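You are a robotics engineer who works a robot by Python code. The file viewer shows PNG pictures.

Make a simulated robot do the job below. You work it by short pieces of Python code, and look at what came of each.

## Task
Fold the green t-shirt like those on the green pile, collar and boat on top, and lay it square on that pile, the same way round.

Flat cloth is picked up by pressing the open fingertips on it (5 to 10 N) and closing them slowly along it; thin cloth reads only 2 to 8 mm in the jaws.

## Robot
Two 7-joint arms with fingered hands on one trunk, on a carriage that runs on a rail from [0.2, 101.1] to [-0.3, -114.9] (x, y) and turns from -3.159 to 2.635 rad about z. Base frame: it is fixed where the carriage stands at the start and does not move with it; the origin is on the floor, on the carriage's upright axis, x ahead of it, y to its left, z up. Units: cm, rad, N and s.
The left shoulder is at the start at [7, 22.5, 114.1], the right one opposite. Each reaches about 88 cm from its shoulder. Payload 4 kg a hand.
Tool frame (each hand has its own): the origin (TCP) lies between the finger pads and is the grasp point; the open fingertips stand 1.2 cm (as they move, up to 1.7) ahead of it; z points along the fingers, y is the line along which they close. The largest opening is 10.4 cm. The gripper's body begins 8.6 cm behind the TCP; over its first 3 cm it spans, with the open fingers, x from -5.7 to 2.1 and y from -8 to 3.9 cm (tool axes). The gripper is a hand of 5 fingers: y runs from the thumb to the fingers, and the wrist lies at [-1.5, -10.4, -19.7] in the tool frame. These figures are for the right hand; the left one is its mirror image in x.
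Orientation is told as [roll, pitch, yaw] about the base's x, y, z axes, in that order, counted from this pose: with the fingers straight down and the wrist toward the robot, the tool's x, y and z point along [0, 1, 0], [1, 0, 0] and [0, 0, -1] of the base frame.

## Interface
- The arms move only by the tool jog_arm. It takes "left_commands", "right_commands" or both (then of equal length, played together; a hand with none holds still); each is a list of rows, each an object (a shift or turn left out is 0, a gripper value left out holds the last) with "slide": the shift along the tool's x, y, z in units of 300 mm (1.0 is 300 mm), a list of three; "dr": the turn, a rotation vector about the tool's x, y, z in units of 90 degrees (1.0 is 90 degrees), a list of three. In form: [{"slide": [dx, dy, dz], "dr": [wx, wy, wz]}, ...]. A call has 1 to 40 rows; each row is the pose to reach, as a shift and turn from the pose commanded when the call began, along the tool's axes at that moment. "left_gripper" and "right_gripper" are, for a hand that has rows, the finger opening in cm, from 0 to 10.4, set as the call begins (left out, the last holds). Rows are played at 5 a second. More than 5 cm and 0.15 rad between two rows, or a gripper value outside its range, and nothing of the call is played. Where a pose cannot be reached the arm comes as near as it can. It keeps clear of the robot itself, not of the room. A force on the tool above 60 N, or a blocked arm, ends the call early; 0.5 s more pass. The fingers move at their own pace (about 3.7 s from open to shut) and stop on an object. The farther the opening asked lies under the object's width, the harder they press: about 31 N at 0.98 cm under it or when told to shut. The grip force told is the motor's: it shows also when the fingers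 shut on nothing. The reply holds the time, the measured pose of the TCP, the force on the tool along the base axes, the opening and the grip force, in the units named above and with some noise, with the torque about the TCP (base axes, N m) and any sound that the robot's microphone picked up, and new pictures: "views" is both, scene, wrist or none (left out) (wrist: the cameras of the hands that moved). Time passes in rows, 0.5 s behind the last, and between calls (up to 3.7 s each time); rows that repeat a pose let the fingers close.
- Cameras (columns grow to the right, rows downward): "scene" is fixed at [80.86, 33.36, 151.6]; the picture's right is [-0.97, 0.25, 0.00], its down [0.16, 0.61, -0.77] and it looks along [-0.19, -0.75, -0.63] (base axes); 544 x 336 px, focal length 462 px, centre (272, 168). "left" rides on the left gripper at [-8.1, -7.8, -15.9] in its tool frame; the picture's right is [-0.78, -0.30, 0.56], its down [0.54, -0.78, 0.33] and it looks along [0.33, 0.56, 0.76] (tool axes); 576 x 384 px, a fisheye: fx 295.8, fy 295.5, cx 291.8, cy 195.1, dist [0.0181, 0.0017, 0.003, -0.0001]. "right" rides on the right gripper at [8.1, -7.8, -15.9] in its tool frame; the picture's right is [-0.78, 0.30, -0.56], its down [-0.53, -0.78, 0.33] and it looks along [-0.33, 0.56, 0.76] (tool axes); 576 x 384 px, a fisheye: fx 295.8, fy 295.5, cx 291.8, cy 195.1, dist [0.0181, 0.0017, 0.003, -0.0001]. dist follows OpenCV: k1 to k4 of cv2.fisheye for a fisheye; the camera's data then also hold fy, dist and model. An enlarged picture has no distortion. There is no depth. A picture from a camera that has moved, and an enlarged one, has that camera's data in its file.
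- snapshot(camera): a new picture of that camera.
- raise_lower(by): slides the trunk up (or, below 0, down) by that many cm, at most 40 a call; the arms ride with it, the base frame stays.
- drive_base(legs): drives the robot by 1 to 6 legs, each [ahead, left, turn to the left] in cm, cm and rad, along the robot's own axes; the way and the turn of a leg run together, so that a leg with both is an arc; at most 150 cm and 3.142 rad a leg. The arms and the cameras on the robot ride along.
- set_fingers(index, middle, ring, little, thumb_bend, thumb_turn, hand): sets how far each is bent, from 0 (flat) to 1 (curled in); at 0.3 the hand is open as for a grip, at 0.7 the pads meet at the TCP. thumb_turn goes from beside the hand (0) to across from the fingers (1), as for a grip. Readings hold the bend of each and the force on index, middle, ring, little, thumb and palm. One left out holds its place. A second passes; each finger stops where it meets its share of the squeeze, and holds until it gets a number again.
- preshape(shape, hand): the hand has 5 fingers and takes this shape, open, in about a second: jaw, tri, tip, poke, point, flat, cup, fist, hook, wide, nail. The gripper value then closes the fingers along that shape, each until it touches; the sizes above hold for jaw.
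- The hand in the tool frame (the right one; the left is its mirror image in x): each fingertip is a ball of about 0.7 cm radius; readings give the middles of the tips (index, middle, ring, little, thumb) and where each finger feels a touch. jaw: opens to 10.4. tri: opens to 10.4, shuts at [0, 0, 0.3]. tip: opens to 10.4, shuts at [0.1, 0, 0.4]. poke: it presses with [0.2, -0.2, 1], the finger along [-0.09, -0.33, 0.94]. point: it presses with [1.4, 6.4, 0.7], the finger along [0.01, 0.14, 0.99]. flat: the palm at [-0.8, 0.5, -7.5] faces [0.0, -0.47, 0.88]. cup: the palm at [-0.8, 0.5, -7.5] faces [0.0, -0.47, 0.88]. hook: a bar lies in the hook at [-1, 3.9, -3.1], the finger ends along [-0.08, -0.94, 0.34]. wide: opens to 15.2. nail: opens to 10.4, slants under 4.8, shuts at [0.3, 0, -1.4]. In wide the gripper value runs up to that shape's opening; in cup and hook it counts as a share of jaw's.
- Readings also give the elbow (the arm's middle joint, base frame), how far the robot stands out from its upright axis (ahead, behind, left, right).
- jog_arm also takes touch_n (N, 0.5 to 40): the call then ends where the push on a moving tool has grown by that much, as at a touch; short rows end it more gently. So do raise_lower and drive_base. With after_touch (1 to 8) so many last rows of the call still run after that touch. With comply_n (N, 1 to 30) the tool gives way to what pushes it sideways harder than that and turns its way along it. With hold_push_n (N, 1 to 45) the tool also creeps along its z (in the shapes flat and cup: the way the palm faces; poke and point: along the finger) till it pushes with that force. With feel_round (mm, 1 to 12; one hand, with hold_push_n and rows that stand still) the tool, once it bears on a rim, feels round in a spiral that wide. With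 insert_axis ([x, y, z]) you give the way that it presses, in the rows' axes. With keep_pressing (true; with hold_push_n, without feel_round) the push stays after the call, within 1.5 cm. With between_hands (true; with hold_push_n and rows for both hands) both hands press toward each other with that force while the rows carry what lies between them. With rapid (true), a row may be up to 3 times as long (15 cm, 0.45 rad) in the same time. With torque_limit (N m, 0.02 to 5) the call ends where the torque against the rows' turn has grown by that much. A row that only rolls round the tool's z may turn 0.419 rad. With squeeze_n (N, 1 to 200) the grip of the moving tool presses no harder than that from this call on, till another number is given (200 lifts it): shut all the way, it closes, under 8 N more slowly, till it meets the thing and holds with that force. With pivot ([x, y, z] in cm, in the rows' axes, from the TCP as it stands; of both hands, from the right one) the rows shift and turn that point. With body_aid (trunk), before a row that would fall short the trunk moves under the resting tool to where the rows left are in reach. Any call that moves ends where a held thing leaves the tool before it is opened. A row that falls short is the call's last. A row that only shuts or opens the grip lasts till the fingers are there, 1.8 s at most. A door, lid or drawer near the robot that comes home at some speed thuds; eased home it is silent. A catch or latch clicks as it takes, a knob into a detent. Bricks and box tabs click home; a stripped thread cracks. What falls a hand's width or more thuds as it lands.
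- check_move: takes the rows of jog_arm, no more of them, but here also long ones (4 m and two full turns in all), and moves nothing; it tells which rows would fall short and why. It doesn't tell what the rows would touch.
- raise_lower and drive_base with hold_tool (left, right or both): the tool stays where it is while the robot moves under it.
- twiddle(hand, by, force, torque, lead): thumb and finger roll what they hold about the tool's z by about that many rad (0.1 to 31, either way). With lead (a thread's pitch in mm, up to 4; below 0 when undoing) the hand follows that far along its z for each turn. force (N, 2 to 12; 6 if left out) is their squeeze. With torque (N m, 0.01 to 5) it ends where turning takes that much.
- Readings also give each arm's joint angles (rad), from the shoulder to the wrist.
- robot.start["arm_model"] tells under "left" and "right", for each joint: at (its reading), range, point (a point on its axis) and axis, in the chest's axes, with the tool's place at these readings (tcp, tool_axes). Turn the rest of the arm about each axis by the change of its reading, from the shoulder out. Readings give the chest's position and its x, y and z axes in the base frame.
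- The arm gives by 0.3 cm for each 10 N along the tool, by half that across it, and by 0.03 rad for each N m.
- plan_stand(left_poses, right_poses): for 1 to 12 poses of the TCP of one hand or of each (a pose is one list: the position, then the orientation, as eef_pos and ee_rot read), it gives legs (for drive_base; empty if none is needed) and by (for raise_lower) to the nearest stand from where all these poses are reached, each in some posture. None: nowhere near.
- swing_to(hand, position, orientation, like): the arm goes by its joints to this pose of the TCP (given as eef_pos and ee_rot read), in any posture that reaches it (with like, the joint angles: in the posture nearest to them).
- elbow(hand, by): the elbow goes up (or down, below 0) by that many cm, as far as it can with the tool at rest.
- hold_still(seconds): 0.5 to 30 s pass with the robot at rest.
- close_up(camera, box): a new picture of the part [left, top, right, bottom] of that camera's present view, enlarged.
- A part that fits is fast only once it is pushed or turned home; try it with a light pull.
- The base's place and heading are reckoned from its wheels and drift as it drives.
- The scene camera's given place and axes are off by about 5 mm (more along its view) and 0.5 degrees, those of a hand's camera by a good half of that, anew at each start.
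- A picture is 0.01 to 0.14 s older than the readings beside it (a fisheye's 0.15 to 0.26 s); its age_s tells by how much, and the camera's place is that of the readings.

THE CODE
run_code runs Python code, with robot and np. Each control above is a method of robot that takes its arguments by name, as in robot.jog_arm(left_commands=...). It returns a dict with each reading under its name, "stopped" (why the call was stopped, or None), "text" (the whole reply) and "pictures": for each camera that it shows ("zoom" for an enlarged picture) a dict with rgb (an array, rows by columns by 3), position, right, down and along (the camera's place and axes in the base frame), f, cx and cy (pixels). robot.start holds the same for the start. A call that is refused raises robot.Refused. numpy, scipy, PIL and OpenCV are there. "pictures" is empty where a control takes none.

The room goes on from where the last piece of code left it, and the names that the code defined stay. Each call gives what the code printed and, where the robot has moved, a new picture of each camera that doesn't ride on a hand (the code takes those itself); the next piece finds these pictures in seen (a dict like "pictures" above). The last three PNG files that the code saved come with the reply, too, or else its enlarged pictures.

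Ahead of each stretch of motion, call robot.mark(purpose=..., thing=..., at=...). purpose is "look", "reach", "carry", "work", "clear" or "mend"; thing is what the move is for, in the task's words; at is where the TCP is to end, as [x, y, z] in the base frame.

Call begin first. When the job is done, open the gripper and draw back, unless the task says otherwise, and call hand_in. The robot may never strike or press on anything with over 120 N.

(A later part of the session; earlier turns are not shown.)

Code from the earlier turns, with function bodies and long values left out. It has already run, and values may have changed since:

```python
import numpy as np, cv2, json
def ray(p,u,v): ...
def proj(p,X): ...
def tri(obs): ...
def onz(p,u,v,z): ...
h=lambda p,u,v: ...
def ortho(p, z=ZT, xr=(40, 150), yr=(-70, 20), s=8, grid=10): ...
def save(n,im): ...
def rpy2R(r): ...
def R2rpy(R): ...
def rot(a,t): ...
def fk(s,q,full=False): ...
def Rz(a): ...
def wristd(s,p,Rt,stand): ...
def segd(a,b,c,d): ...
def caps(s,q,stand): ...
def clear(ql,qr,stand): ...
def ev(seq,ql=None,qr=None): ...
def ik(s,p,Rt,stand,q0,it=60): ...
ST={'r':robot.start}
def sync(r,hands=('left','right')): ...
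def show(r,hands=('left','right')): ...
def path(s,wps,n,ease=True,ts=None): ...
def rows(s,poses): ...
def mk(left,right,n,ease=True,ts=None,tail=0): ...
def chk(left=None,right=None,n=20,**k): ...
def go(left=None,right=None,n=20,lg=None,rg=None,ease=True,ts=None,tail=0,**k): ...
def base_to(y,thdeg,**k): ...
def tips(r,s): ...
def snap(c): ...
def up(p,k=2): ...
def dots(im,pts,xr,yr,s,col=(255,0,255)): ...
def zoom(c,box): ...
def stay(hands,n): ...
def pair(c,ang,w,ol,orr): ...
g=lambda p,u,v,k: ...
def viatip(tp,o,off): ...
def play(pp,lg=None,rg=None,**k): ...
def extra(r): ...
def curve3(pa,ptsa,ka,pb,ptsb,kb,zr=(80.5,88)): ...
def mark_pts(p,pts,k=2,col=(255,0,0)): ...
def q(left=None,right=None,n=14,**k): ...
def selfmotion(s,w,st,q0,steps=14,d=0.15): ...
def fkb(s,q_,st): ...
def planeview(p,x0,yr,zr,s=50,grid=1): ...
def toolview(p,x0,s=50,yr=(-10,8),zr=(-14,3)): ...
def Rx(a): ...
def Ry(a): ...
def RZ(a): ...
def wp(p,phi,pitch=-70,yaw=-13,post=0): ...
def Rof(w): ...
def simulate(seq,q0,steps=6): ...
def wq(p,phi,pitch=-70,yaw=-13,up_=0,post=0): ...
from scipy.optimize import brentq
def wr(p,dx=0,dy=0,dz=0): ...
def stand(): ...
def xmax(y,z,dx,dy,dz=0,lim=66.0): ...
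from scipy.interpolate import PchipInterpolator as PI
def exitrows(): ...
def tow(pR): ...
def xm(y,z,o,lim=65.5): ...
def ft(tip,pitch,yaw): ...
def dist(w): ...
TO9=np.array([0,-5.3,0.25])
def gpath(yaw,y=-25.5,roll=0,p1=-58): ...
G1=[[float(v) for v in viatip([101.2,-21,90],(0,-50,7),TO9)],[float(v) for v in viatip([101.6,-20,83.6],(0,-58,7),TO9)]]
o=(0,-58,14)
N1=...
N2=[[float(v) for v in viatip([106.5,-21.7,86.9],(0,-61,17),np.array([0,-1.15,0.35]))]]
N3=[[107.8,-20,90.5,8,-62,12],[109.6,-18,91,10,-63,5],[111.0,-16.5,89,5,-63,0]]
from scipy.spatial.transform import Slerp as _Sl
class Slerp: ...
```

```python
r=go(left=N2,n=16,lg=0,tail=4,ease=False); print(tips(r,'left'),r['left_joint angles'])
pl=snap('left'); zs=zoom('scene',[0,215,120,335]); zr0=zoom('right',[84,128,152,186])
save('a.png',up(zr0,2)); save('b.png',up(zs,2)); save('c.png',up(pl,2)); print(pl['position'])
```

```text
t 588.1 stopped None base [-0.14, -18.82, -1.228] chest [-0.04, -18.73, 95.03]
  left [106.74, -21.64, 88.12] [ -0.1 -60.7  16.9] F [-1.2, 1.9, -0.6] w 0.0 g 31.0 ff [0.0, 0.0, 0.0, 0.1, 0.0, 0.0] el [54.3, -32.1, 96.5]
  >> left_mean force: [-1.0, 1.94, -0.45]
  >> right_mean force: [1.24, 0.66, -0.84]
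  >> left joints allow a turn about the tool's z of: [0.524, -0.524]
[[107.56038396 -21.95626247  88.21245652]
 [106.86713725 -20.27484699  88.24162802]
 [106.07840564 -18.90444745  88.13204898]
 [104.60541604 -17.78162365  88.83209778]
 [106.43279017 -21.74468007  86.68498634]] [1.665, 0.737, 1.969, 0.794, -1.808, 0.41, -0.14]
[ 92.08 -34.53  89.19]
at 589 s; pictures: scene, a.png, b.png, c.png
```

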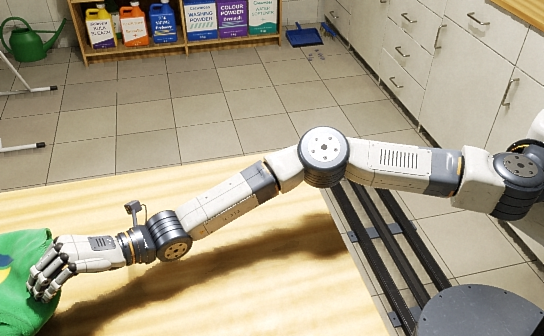

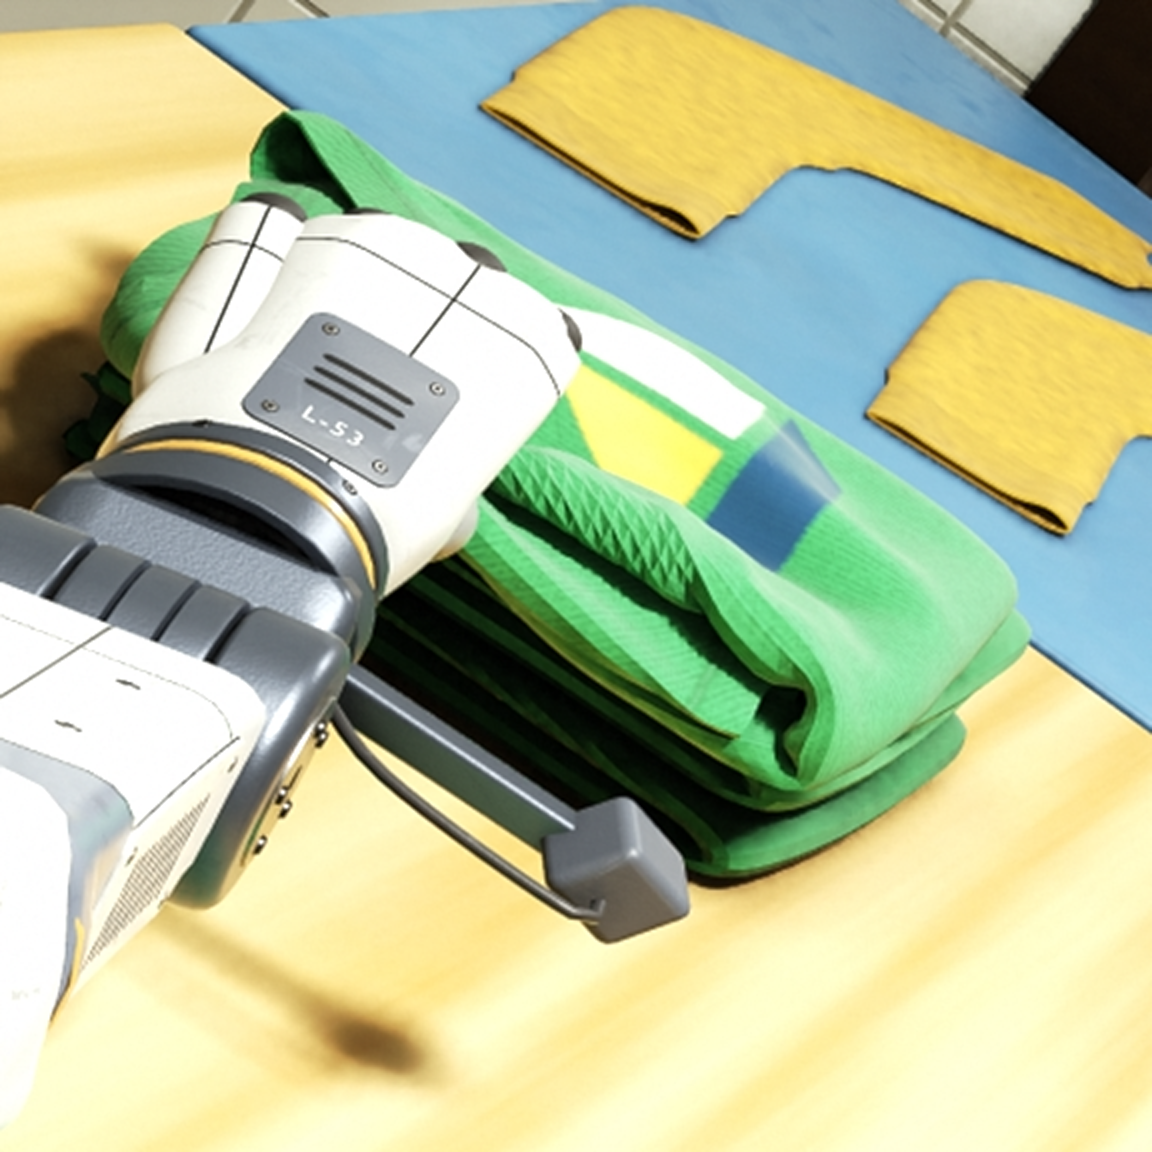

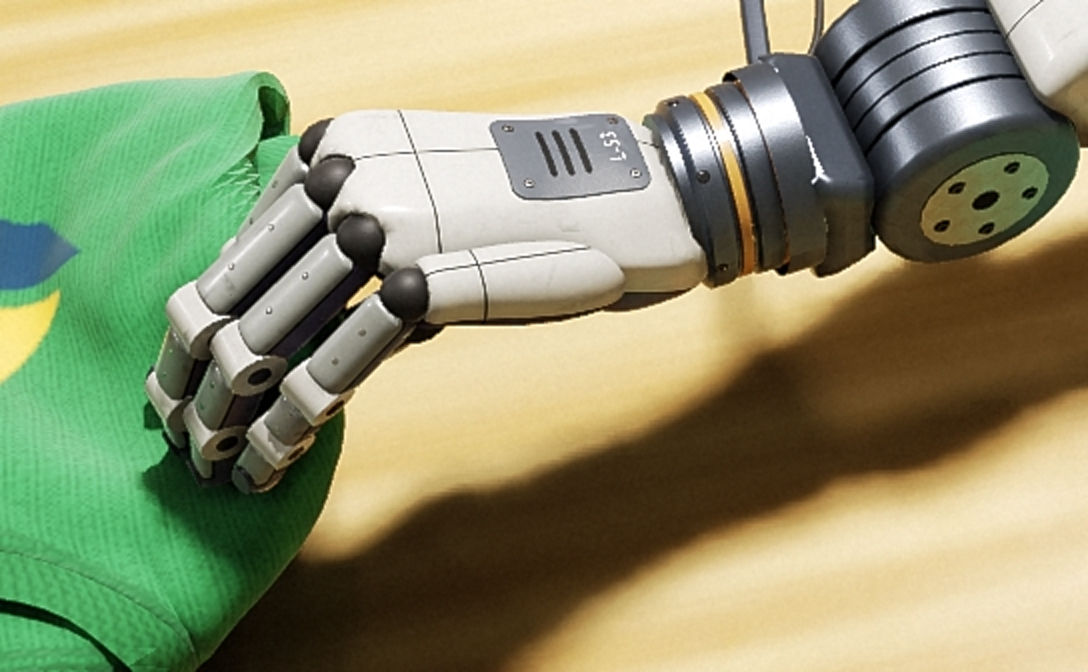

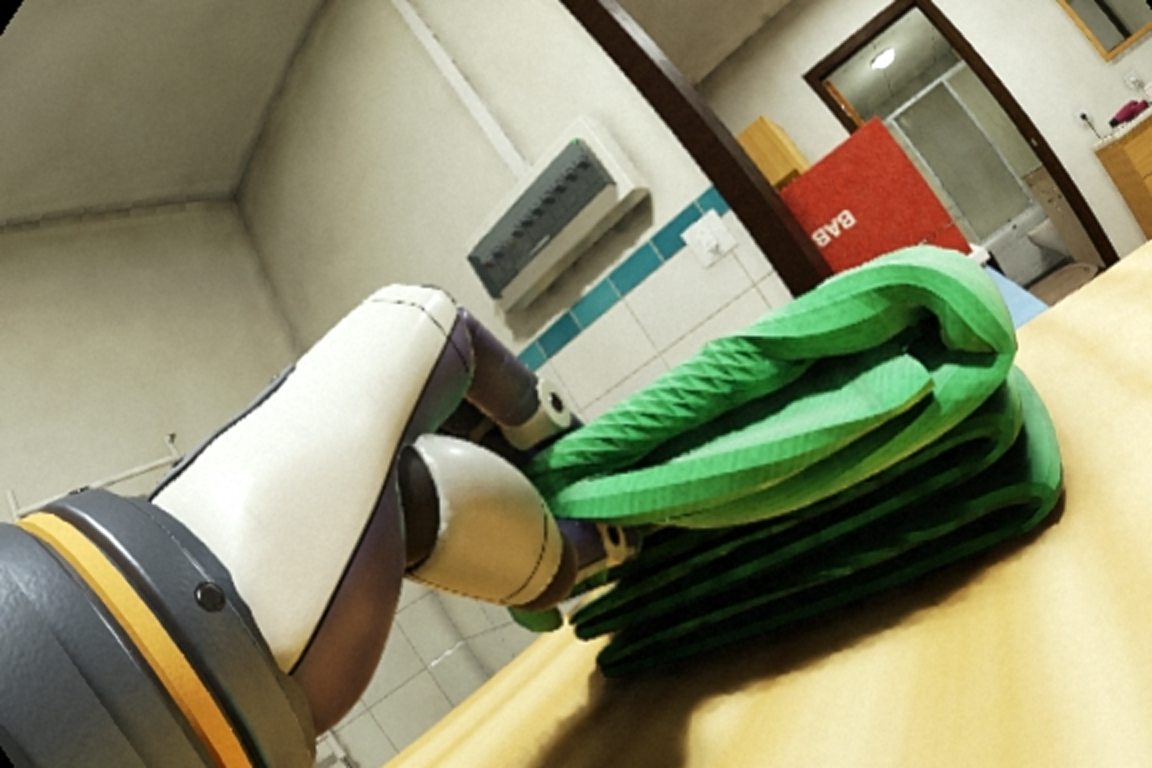

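```python
robot.mark(purpose='carry',thing='green t-shirt',at=[111.2,-16.8,88.8])
N3=[wq([107.6,-21.0,90.8],12,-64,13),wq([109.2,-19.8,93.2],26,-68,6)]
print(np.round(N3,1),[dist(w) for w in N3])
if q(N3,None,n=9):
    r=go(left=N3,n=9); print(r['left_joint angles'])
    pl=snap('left'); zs=zoom('scene',[0,215,120,335]); zr1=zoom('right',[84,128,152,186])
    save('a.png',up(zr1,2)); save('b.png',up(zs,2)); save('c.png',up(pl,2)); print(pl['position'])
```

```text
[[107.6 -21.   90.8  27.6 -64.1 -12. ]
 [109.2 -19.8  93.2  56.  -58.3 -44.9]] [62.62, 63.62]
    ['every row is in reach']
t 591.4 stopped None base [-0.14, -18.82, -1.228] chest [-0.03, -18.72, 94.98]
  left [109.22, -19.83, 93.19] [ 56.1 -58.5 -45. ] F [-1.8, 2.6, -1.2] w 0.0 g 31.0 ff [0.0, 0.0, 0.0, 0.1, 0.0, 0.0] el [56.1, -27.6, 93.9]
  >> left joints allow a turn about the tool's z of: [1.222, -0.698]
[1.536, 0.878, 1.744, 0.67, -2.377, 0.517, 0.269]
[ 92.43 -28.14  87.81]
at 592 s; pictures: scene, a.png, b.png, c.png
```

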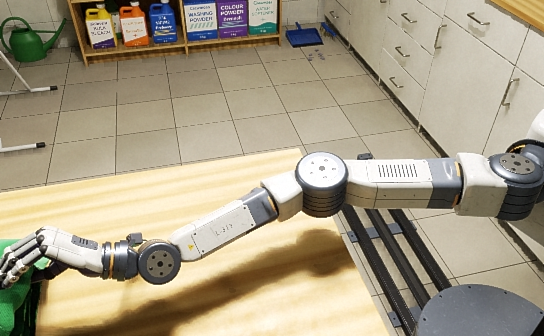

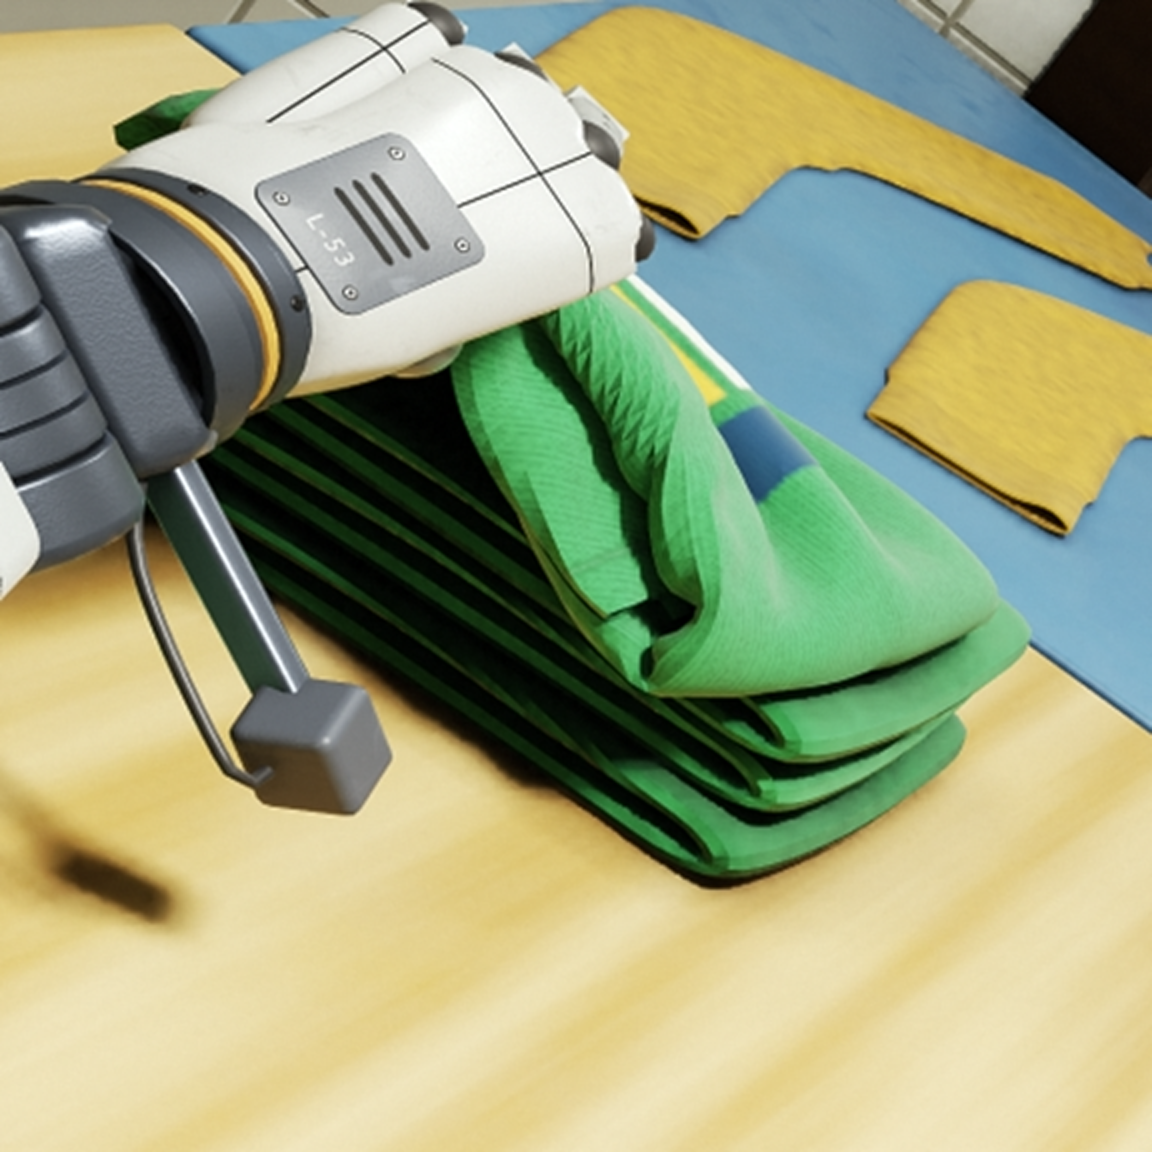

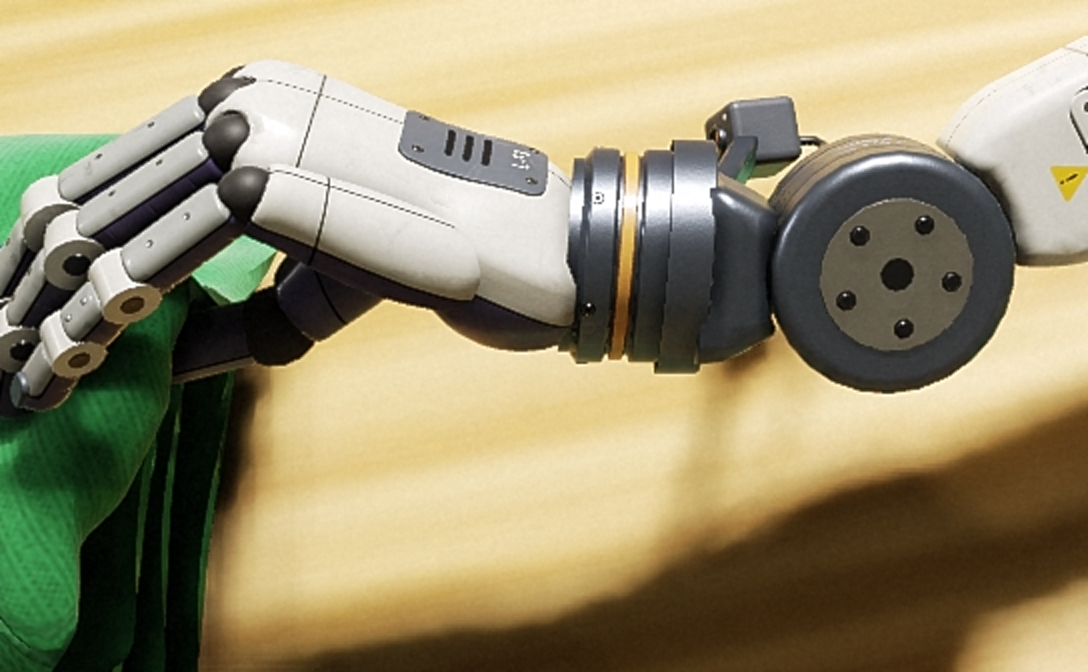

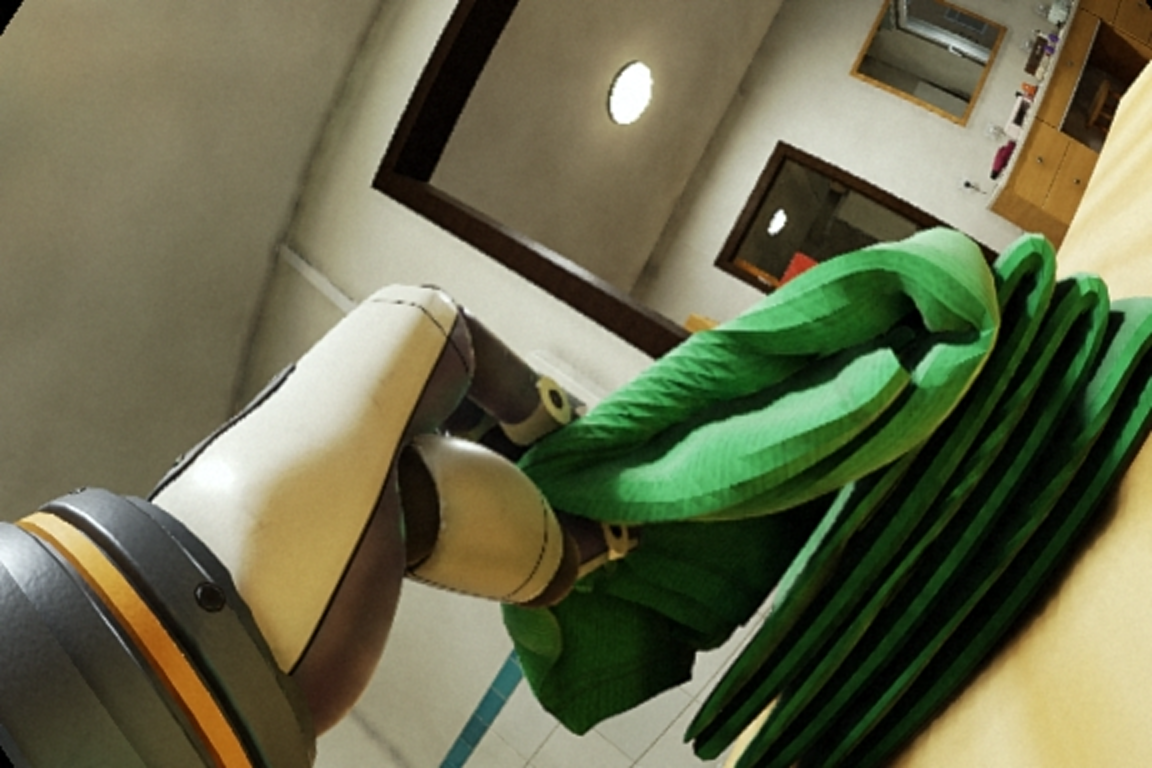

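```python
print('fold near',tri([g(pl,992,330,2),g(zr1,648,688,2)]))
for z in (87.5,88.3): print('fold far',onz(*g(zr1,997,600,2),z),onz(*g(zr0,1015,598,2),z),'pile far',onz(*g(zr1,1030,632,2),85.5))
save('a.png',planeview(pl,119,(-40,-2),(80,100),s=28))
save('b.png',ortho(zr1,88,(98,135),(-42,-4),22,5))
print(ST['r']['left_wrist_torque'])
```

```text
fold near (array([105.56, -29.76,  86.5 ]), [0.36, 0.36])
fold far [123.7  -32.04  87.5 ] [124.72 -32.27  87.5 ] pile far [127.95 -32.73  85.5 ]
fold far [121.75 -32.37  88.3 ] [122.76 -32.6   88.3 ] pile far [127.95 -32.73  85.5 ]
[0.01, -0.06, -0.43]
at 592 s; pictures: a.png, b.png
```

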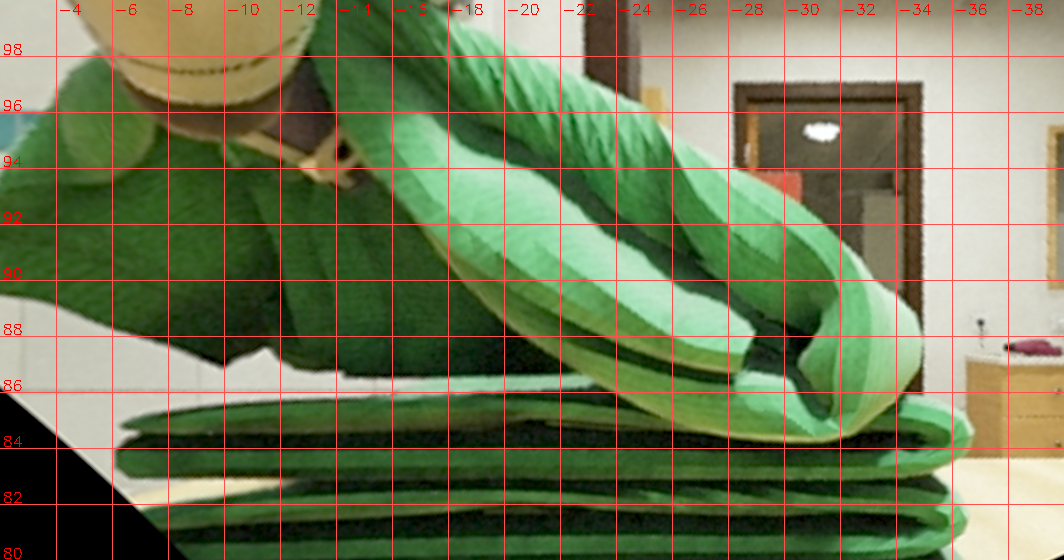

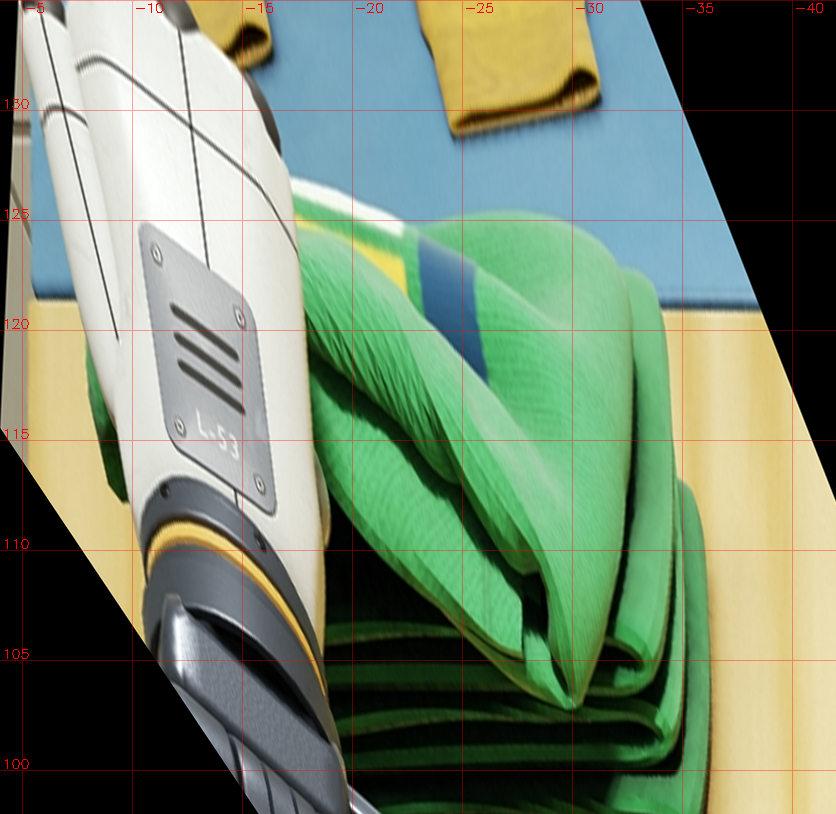

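```python
def wm(y,z,phi,pitch,yaw,lim=65.9):
    w=wq([0,y,z],phi,pitch,yaw); w[0]=brentq(lambda x: wristd('left',np.array([x,y,z]),Rof(w),stand())-lim,95,120); return w
N4=[wq([110.4,-17.9,92.3],22,-67,0),wm(-16.6,90.6,15,-66,-4),wm(-16.2,89.3,9,-65,-5)]
N5=[wm(-19,89.1,8,-65,3),wm(-21.8,89.0,8,-65,10)]
print(np.round(N4+N5,1))
if q(N4+N5,None,n=20):
    r=go(left=N4,n=10); print(r['left_joint angles'])
    pl=snap('left'); zs=zoom('scene',[0,215,120,335]); zr1=zoom('right',[84,128,152,186])
    save('a.png',up(zr1,2)); save('b.png',up(zs,2)); save('c.png',up(pl,2)); print(pl['position'])
```

```text
[[110.4 -17.9  92.3  46.  -58.6 -41.4]
 [111.2 -16.6  90.6  32.2 -61.1 -33. ]
 [111.  -16.2  89.3  19.9 -62.8 -22.9]
 [111.4 -19.   89.1  18.6 -64.2 -13.9]
 [110.9 -21.8  89.   19.1 -65.2  -7.3]]
    ['every row is in reach']
t 594.2 stopped None base [-0.14, -18.82, -1.228] chest [-0.04, -18.72, 95.05]
  left [111.01, -16.19, 89.3] [ 20.4 -62.9 -23.6] F [-0.9, 2.7, -0.5] w 0.0 g 31.3 ff [0.0, 0.1, 0.0, 0.1, 0.1, 0.0] el [57.4, -17.3, 91.7]
  >> left joints allow a turn about the tool's z of: [0.0, -0.873]
[1.318, 1.171, 1.808, 0.257, -2.403, 0.443, 0.709]
[ 92.57 -22.51  87.96]
at 595 s; pictures: scene, a.png, b.png, c.png
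```

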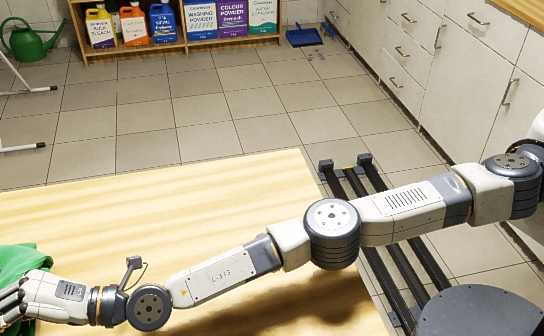

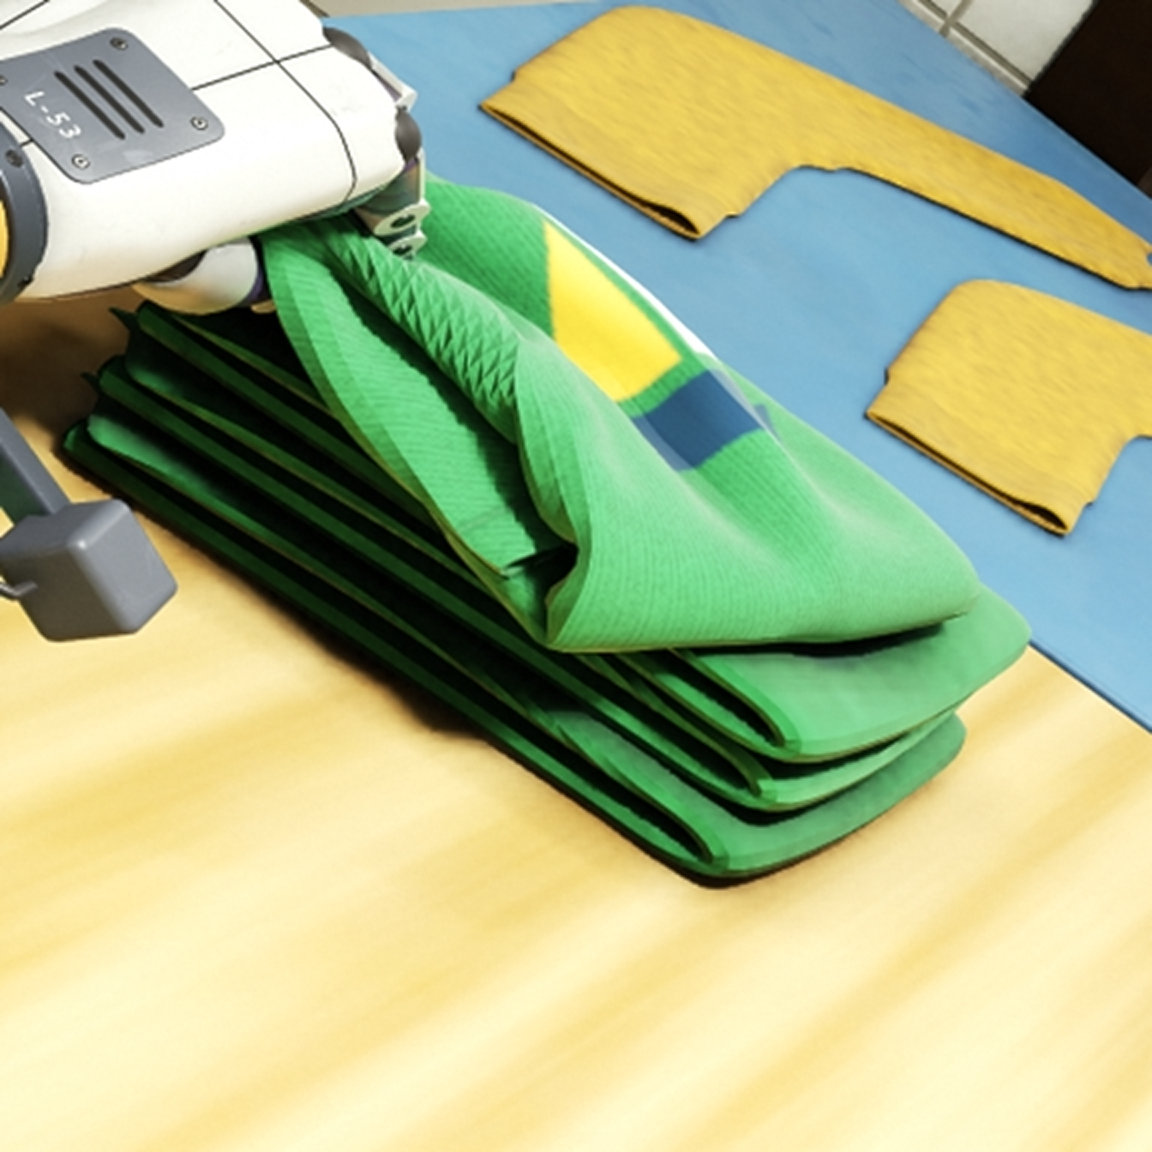

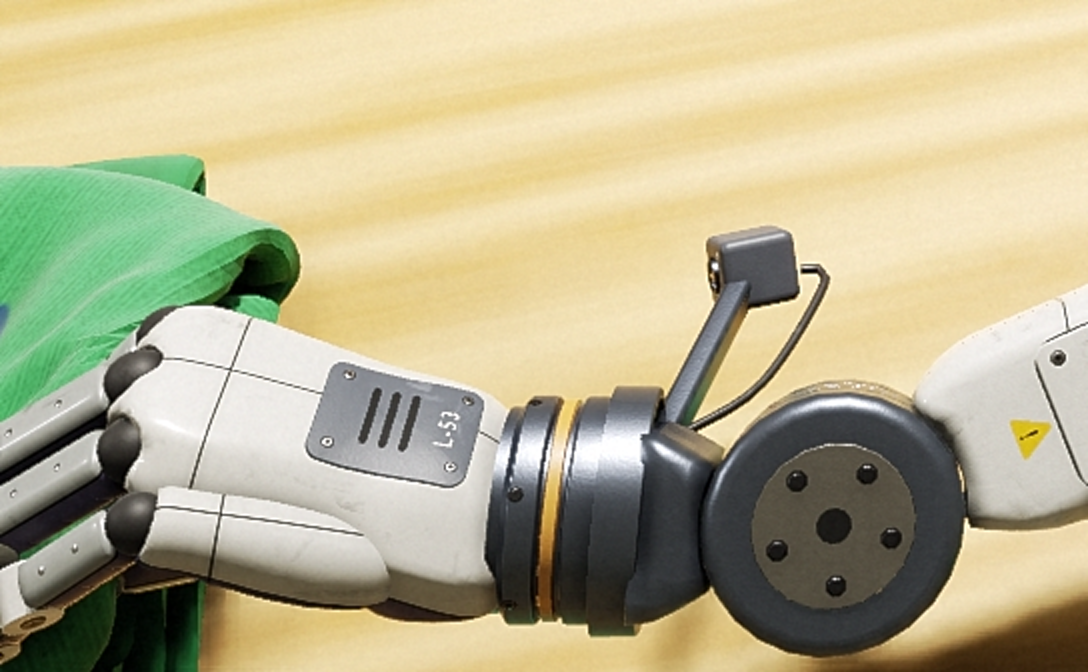

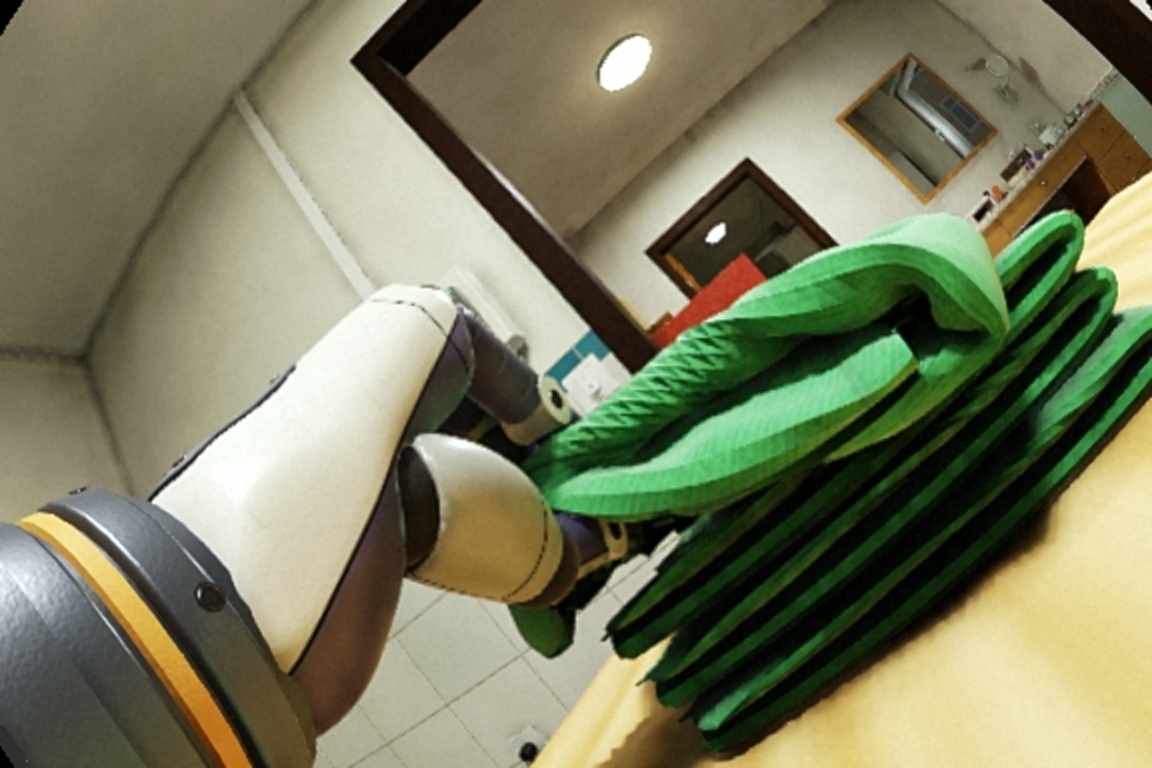

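```python
def corners(pl,zr,a,b,c):
    print('fold near',tri([g(pl,*a,2),g(zr,*b,2)]),'far',np.round(onz(*g(zr,*c,2),88.3),1))
corners(pl,zr1,(1003,338),(552,648),(977,592))
r=go(left=N5[:1],n=6); print(r['left_joint angles'])
pl=snap('left'); zs=zoom('scene',[0,215,120,335]); zr1=zoom('right',[84,128,152,186])
save('a.png',up(zr1,2)); save('b.png',up(zs,2)); save('c.png',up(pl,2)); print(pl['position'])
```

```text
fold near (array([105.41, -27.2 ,  85.88]), [0.34, 0.34]) far [121.3 -31.8  88.3]
t 600.4 stopped None base [-0.14, -18.82, -1.228] chest [-0.05, -18.73, 95.05]
  left [111.35, -18.93, 89.15] [ 19.4 -64.  -14.6] F [-1.6, 3.4, -0.7] w 0.0 g 31.4 ff [0.0, 0.0, 0.0, 0.1, 0.0, 0.0] el [57.3, -20.8, 92.0]
  >> left joints allow a turn about the tool's z of: [0.349, -0.175]
[1.407, 1.073, 1.916, 0.29, -2.068, 0.363, 0.183]
[ 94.   -27.77  87.63]
at 601 s; pictures: scene, a.png, b.png, c.png
```

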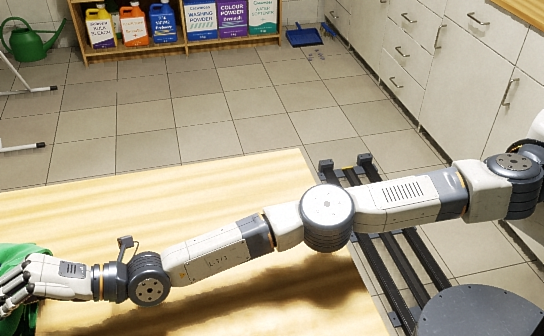

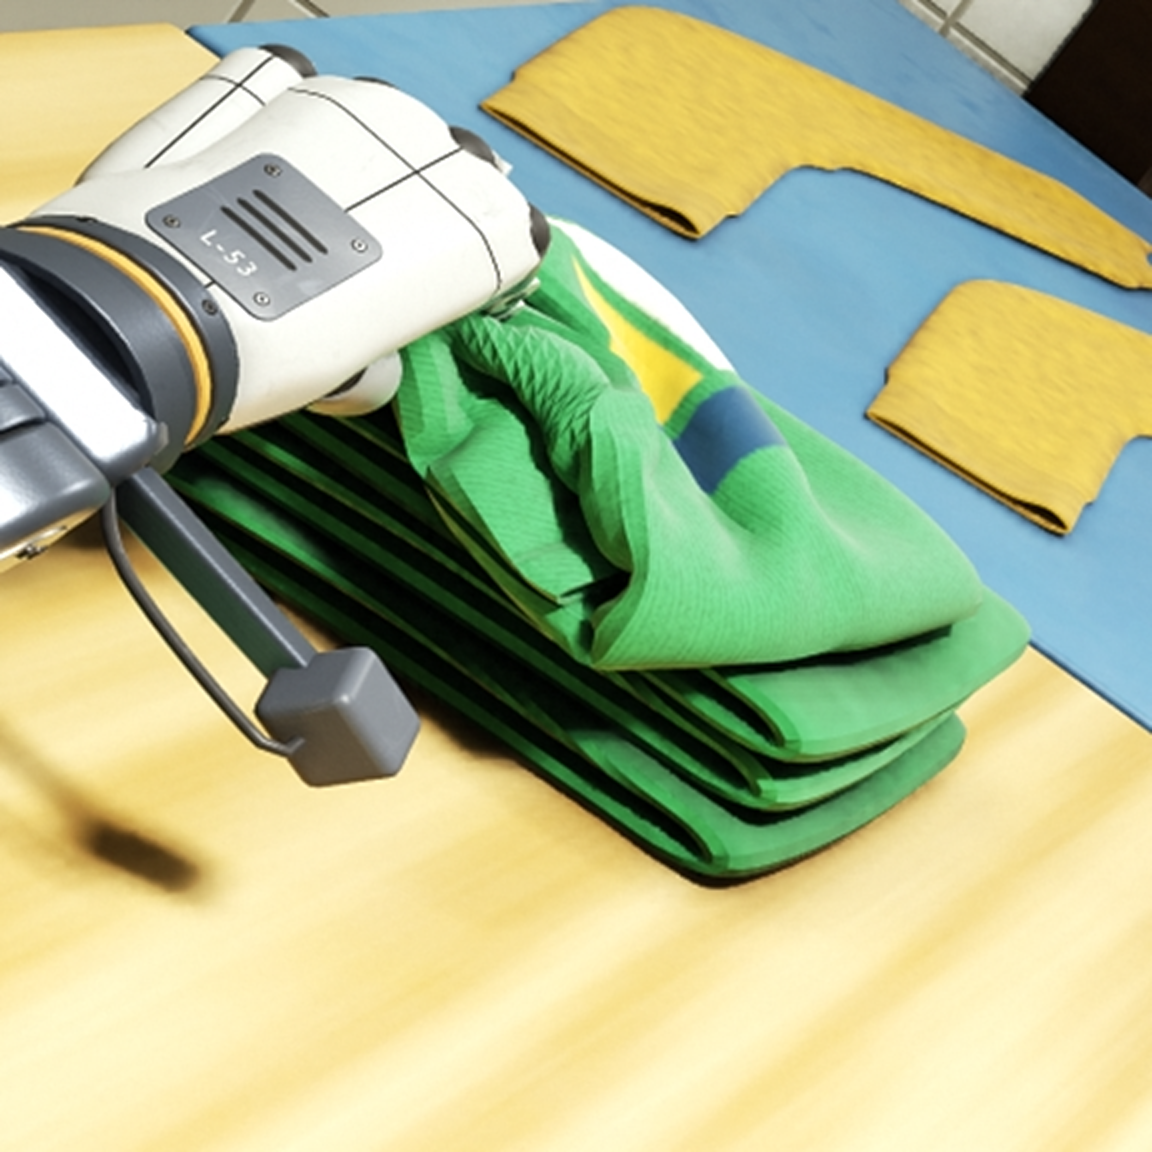

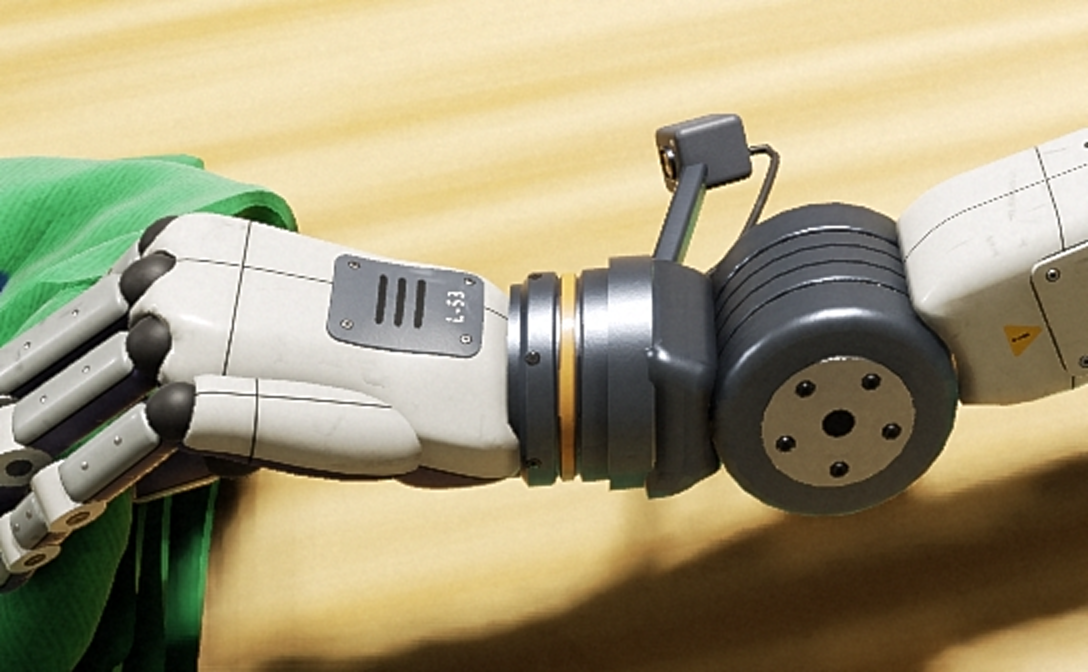

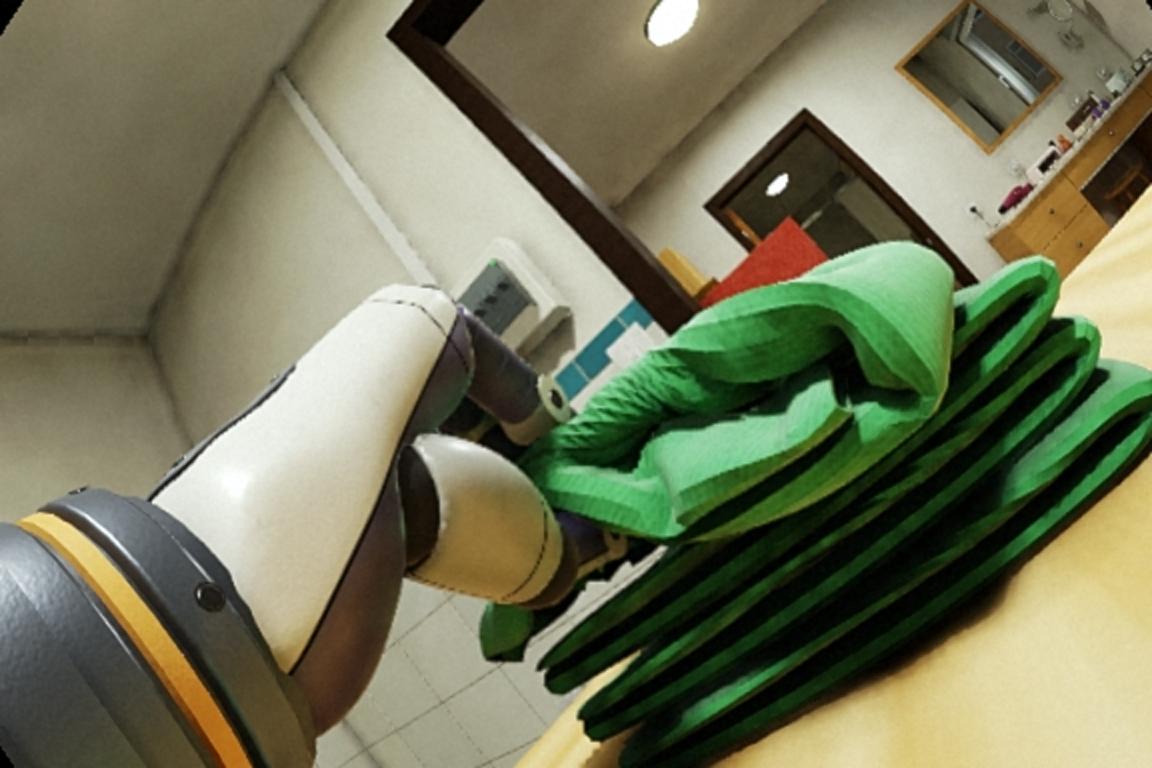

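```python
N6=[wm(-16.3,88.9,8,-65,-3)]
Rend=Rof(N6[0]); t_end=np.array(N6[0][:3])+Rend@np.array([0,-1.15,0.35]); print(np.round(N6,1),np.round(t_end,1))
n=14
TT=PI([0,4,10,14],[t_end,t_end+[-0.5,0.4,-0.05],t_end+[-3.2,2.6,-0.1],t_end+[-6.2,3.6,0.3]])
EX=[]
for i in range(1,n+1):
    op=min(5,max(0,(i*0.2-0.1)*2.8)); off=np.array([0,-(1.15+(3.25-1.15)*op/5),0.35])
    Rm=Rof(wq([0,0,0],8,-65,-3+7*i/n)); EX.append((TT(i)-Rm@off,Rm))
print([round(float(wristd('left',p,Rm,stand())),1) for p,Rm in EX])
UP=[[102.5,-15,96,5,-52,6],[102.5,-22,100,0,-38,6]]
if q(N6+[tow(EX[3]),tow(EX[9]),tow(EX[13])]+UP,None,n=30):
    r=go(left=N6,n=5)
    robot.mark(purpose='clear',thing='green t-shirt',at=[float(v) for v in EX[-1][0]])
    r=play({'left':EX},lg=5); print(r['left_joint angles'])
    if r['stopped'] is None and q(UP,None,n=9):
        r=go(left=UP,n=9,lg=8); print(r['left_joint angles'])
    pl=snap('left'); zs=zoom('scene',[0,215,120,335]); zr1=zoom('right',[80,122,152,186])
    save('a.png',up(zr1,2)); save('b.png',ortho(pl,88.5,(98,135),(-42,-2),22,5)); save('c.png',up(pl,2)); print(pl['position'])
```

```text
[[111.1 -16.3  88.9  18.1 -63.4 -19.3]] [110.9 -16.1  87.7]
[65.9, 65.8, 65.7, 65.6, 65.4, 65.1, 64.8, 64.3, 63.9, 63.3, 62.7, 62.0, 61.2, 60.3]
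    ['every row is in reach']
t 601.8 stopped None base [-0.14, -18.82, -1.228] chest [-0.04, -18.72, 95.05]
  left [111.07, -16.27, 88.96] [ 18.6 -63.6 -19.7] F [-1.2, 2.4, -1.3] w 0.0 g 30.8 ff [0.1, 0.0, 0.0, 0.1, 0.1, 0.0] el [57.4, -18.4, 91.4]
  >> left joints allow a turn about the tool's z of: [0.0, -0.698]
t 605.1 stopped None base [-0.14, -18.82, -1.228] chest [-0.05, -18.73, 95.05]
  left [105.7, -12.89, 91.13] [ 18.6 -64.1 -13. ] F [-1.0, 2.7, -1.3] w 5.08 g 0.1 ff [0.1, 0.1, 0.0, 0.1, 0.1, 0.1] el [55.6, -28.7, 91.7]
  >> left joints allow a turn about the tool's z of: [1.396, -0.524]
[1.422, 0.836, 1.669, 0.969, -2.599, 0.602, 1.021]
    ['left hand would fall short: row 3, 4, 5, 6, 7, 8, 9 (row 3: joint 5 at its end (1 is at the shoulder); short by 1.0 cm and 0.035 rad; another posture of the arm reaches the last pose; with body_aid the robot looks for a place from which the rows are in reach)']
[ 88.49 -22.01  89.67]
at 605 s; pictures: scene, a.png, b.png, c.png
```

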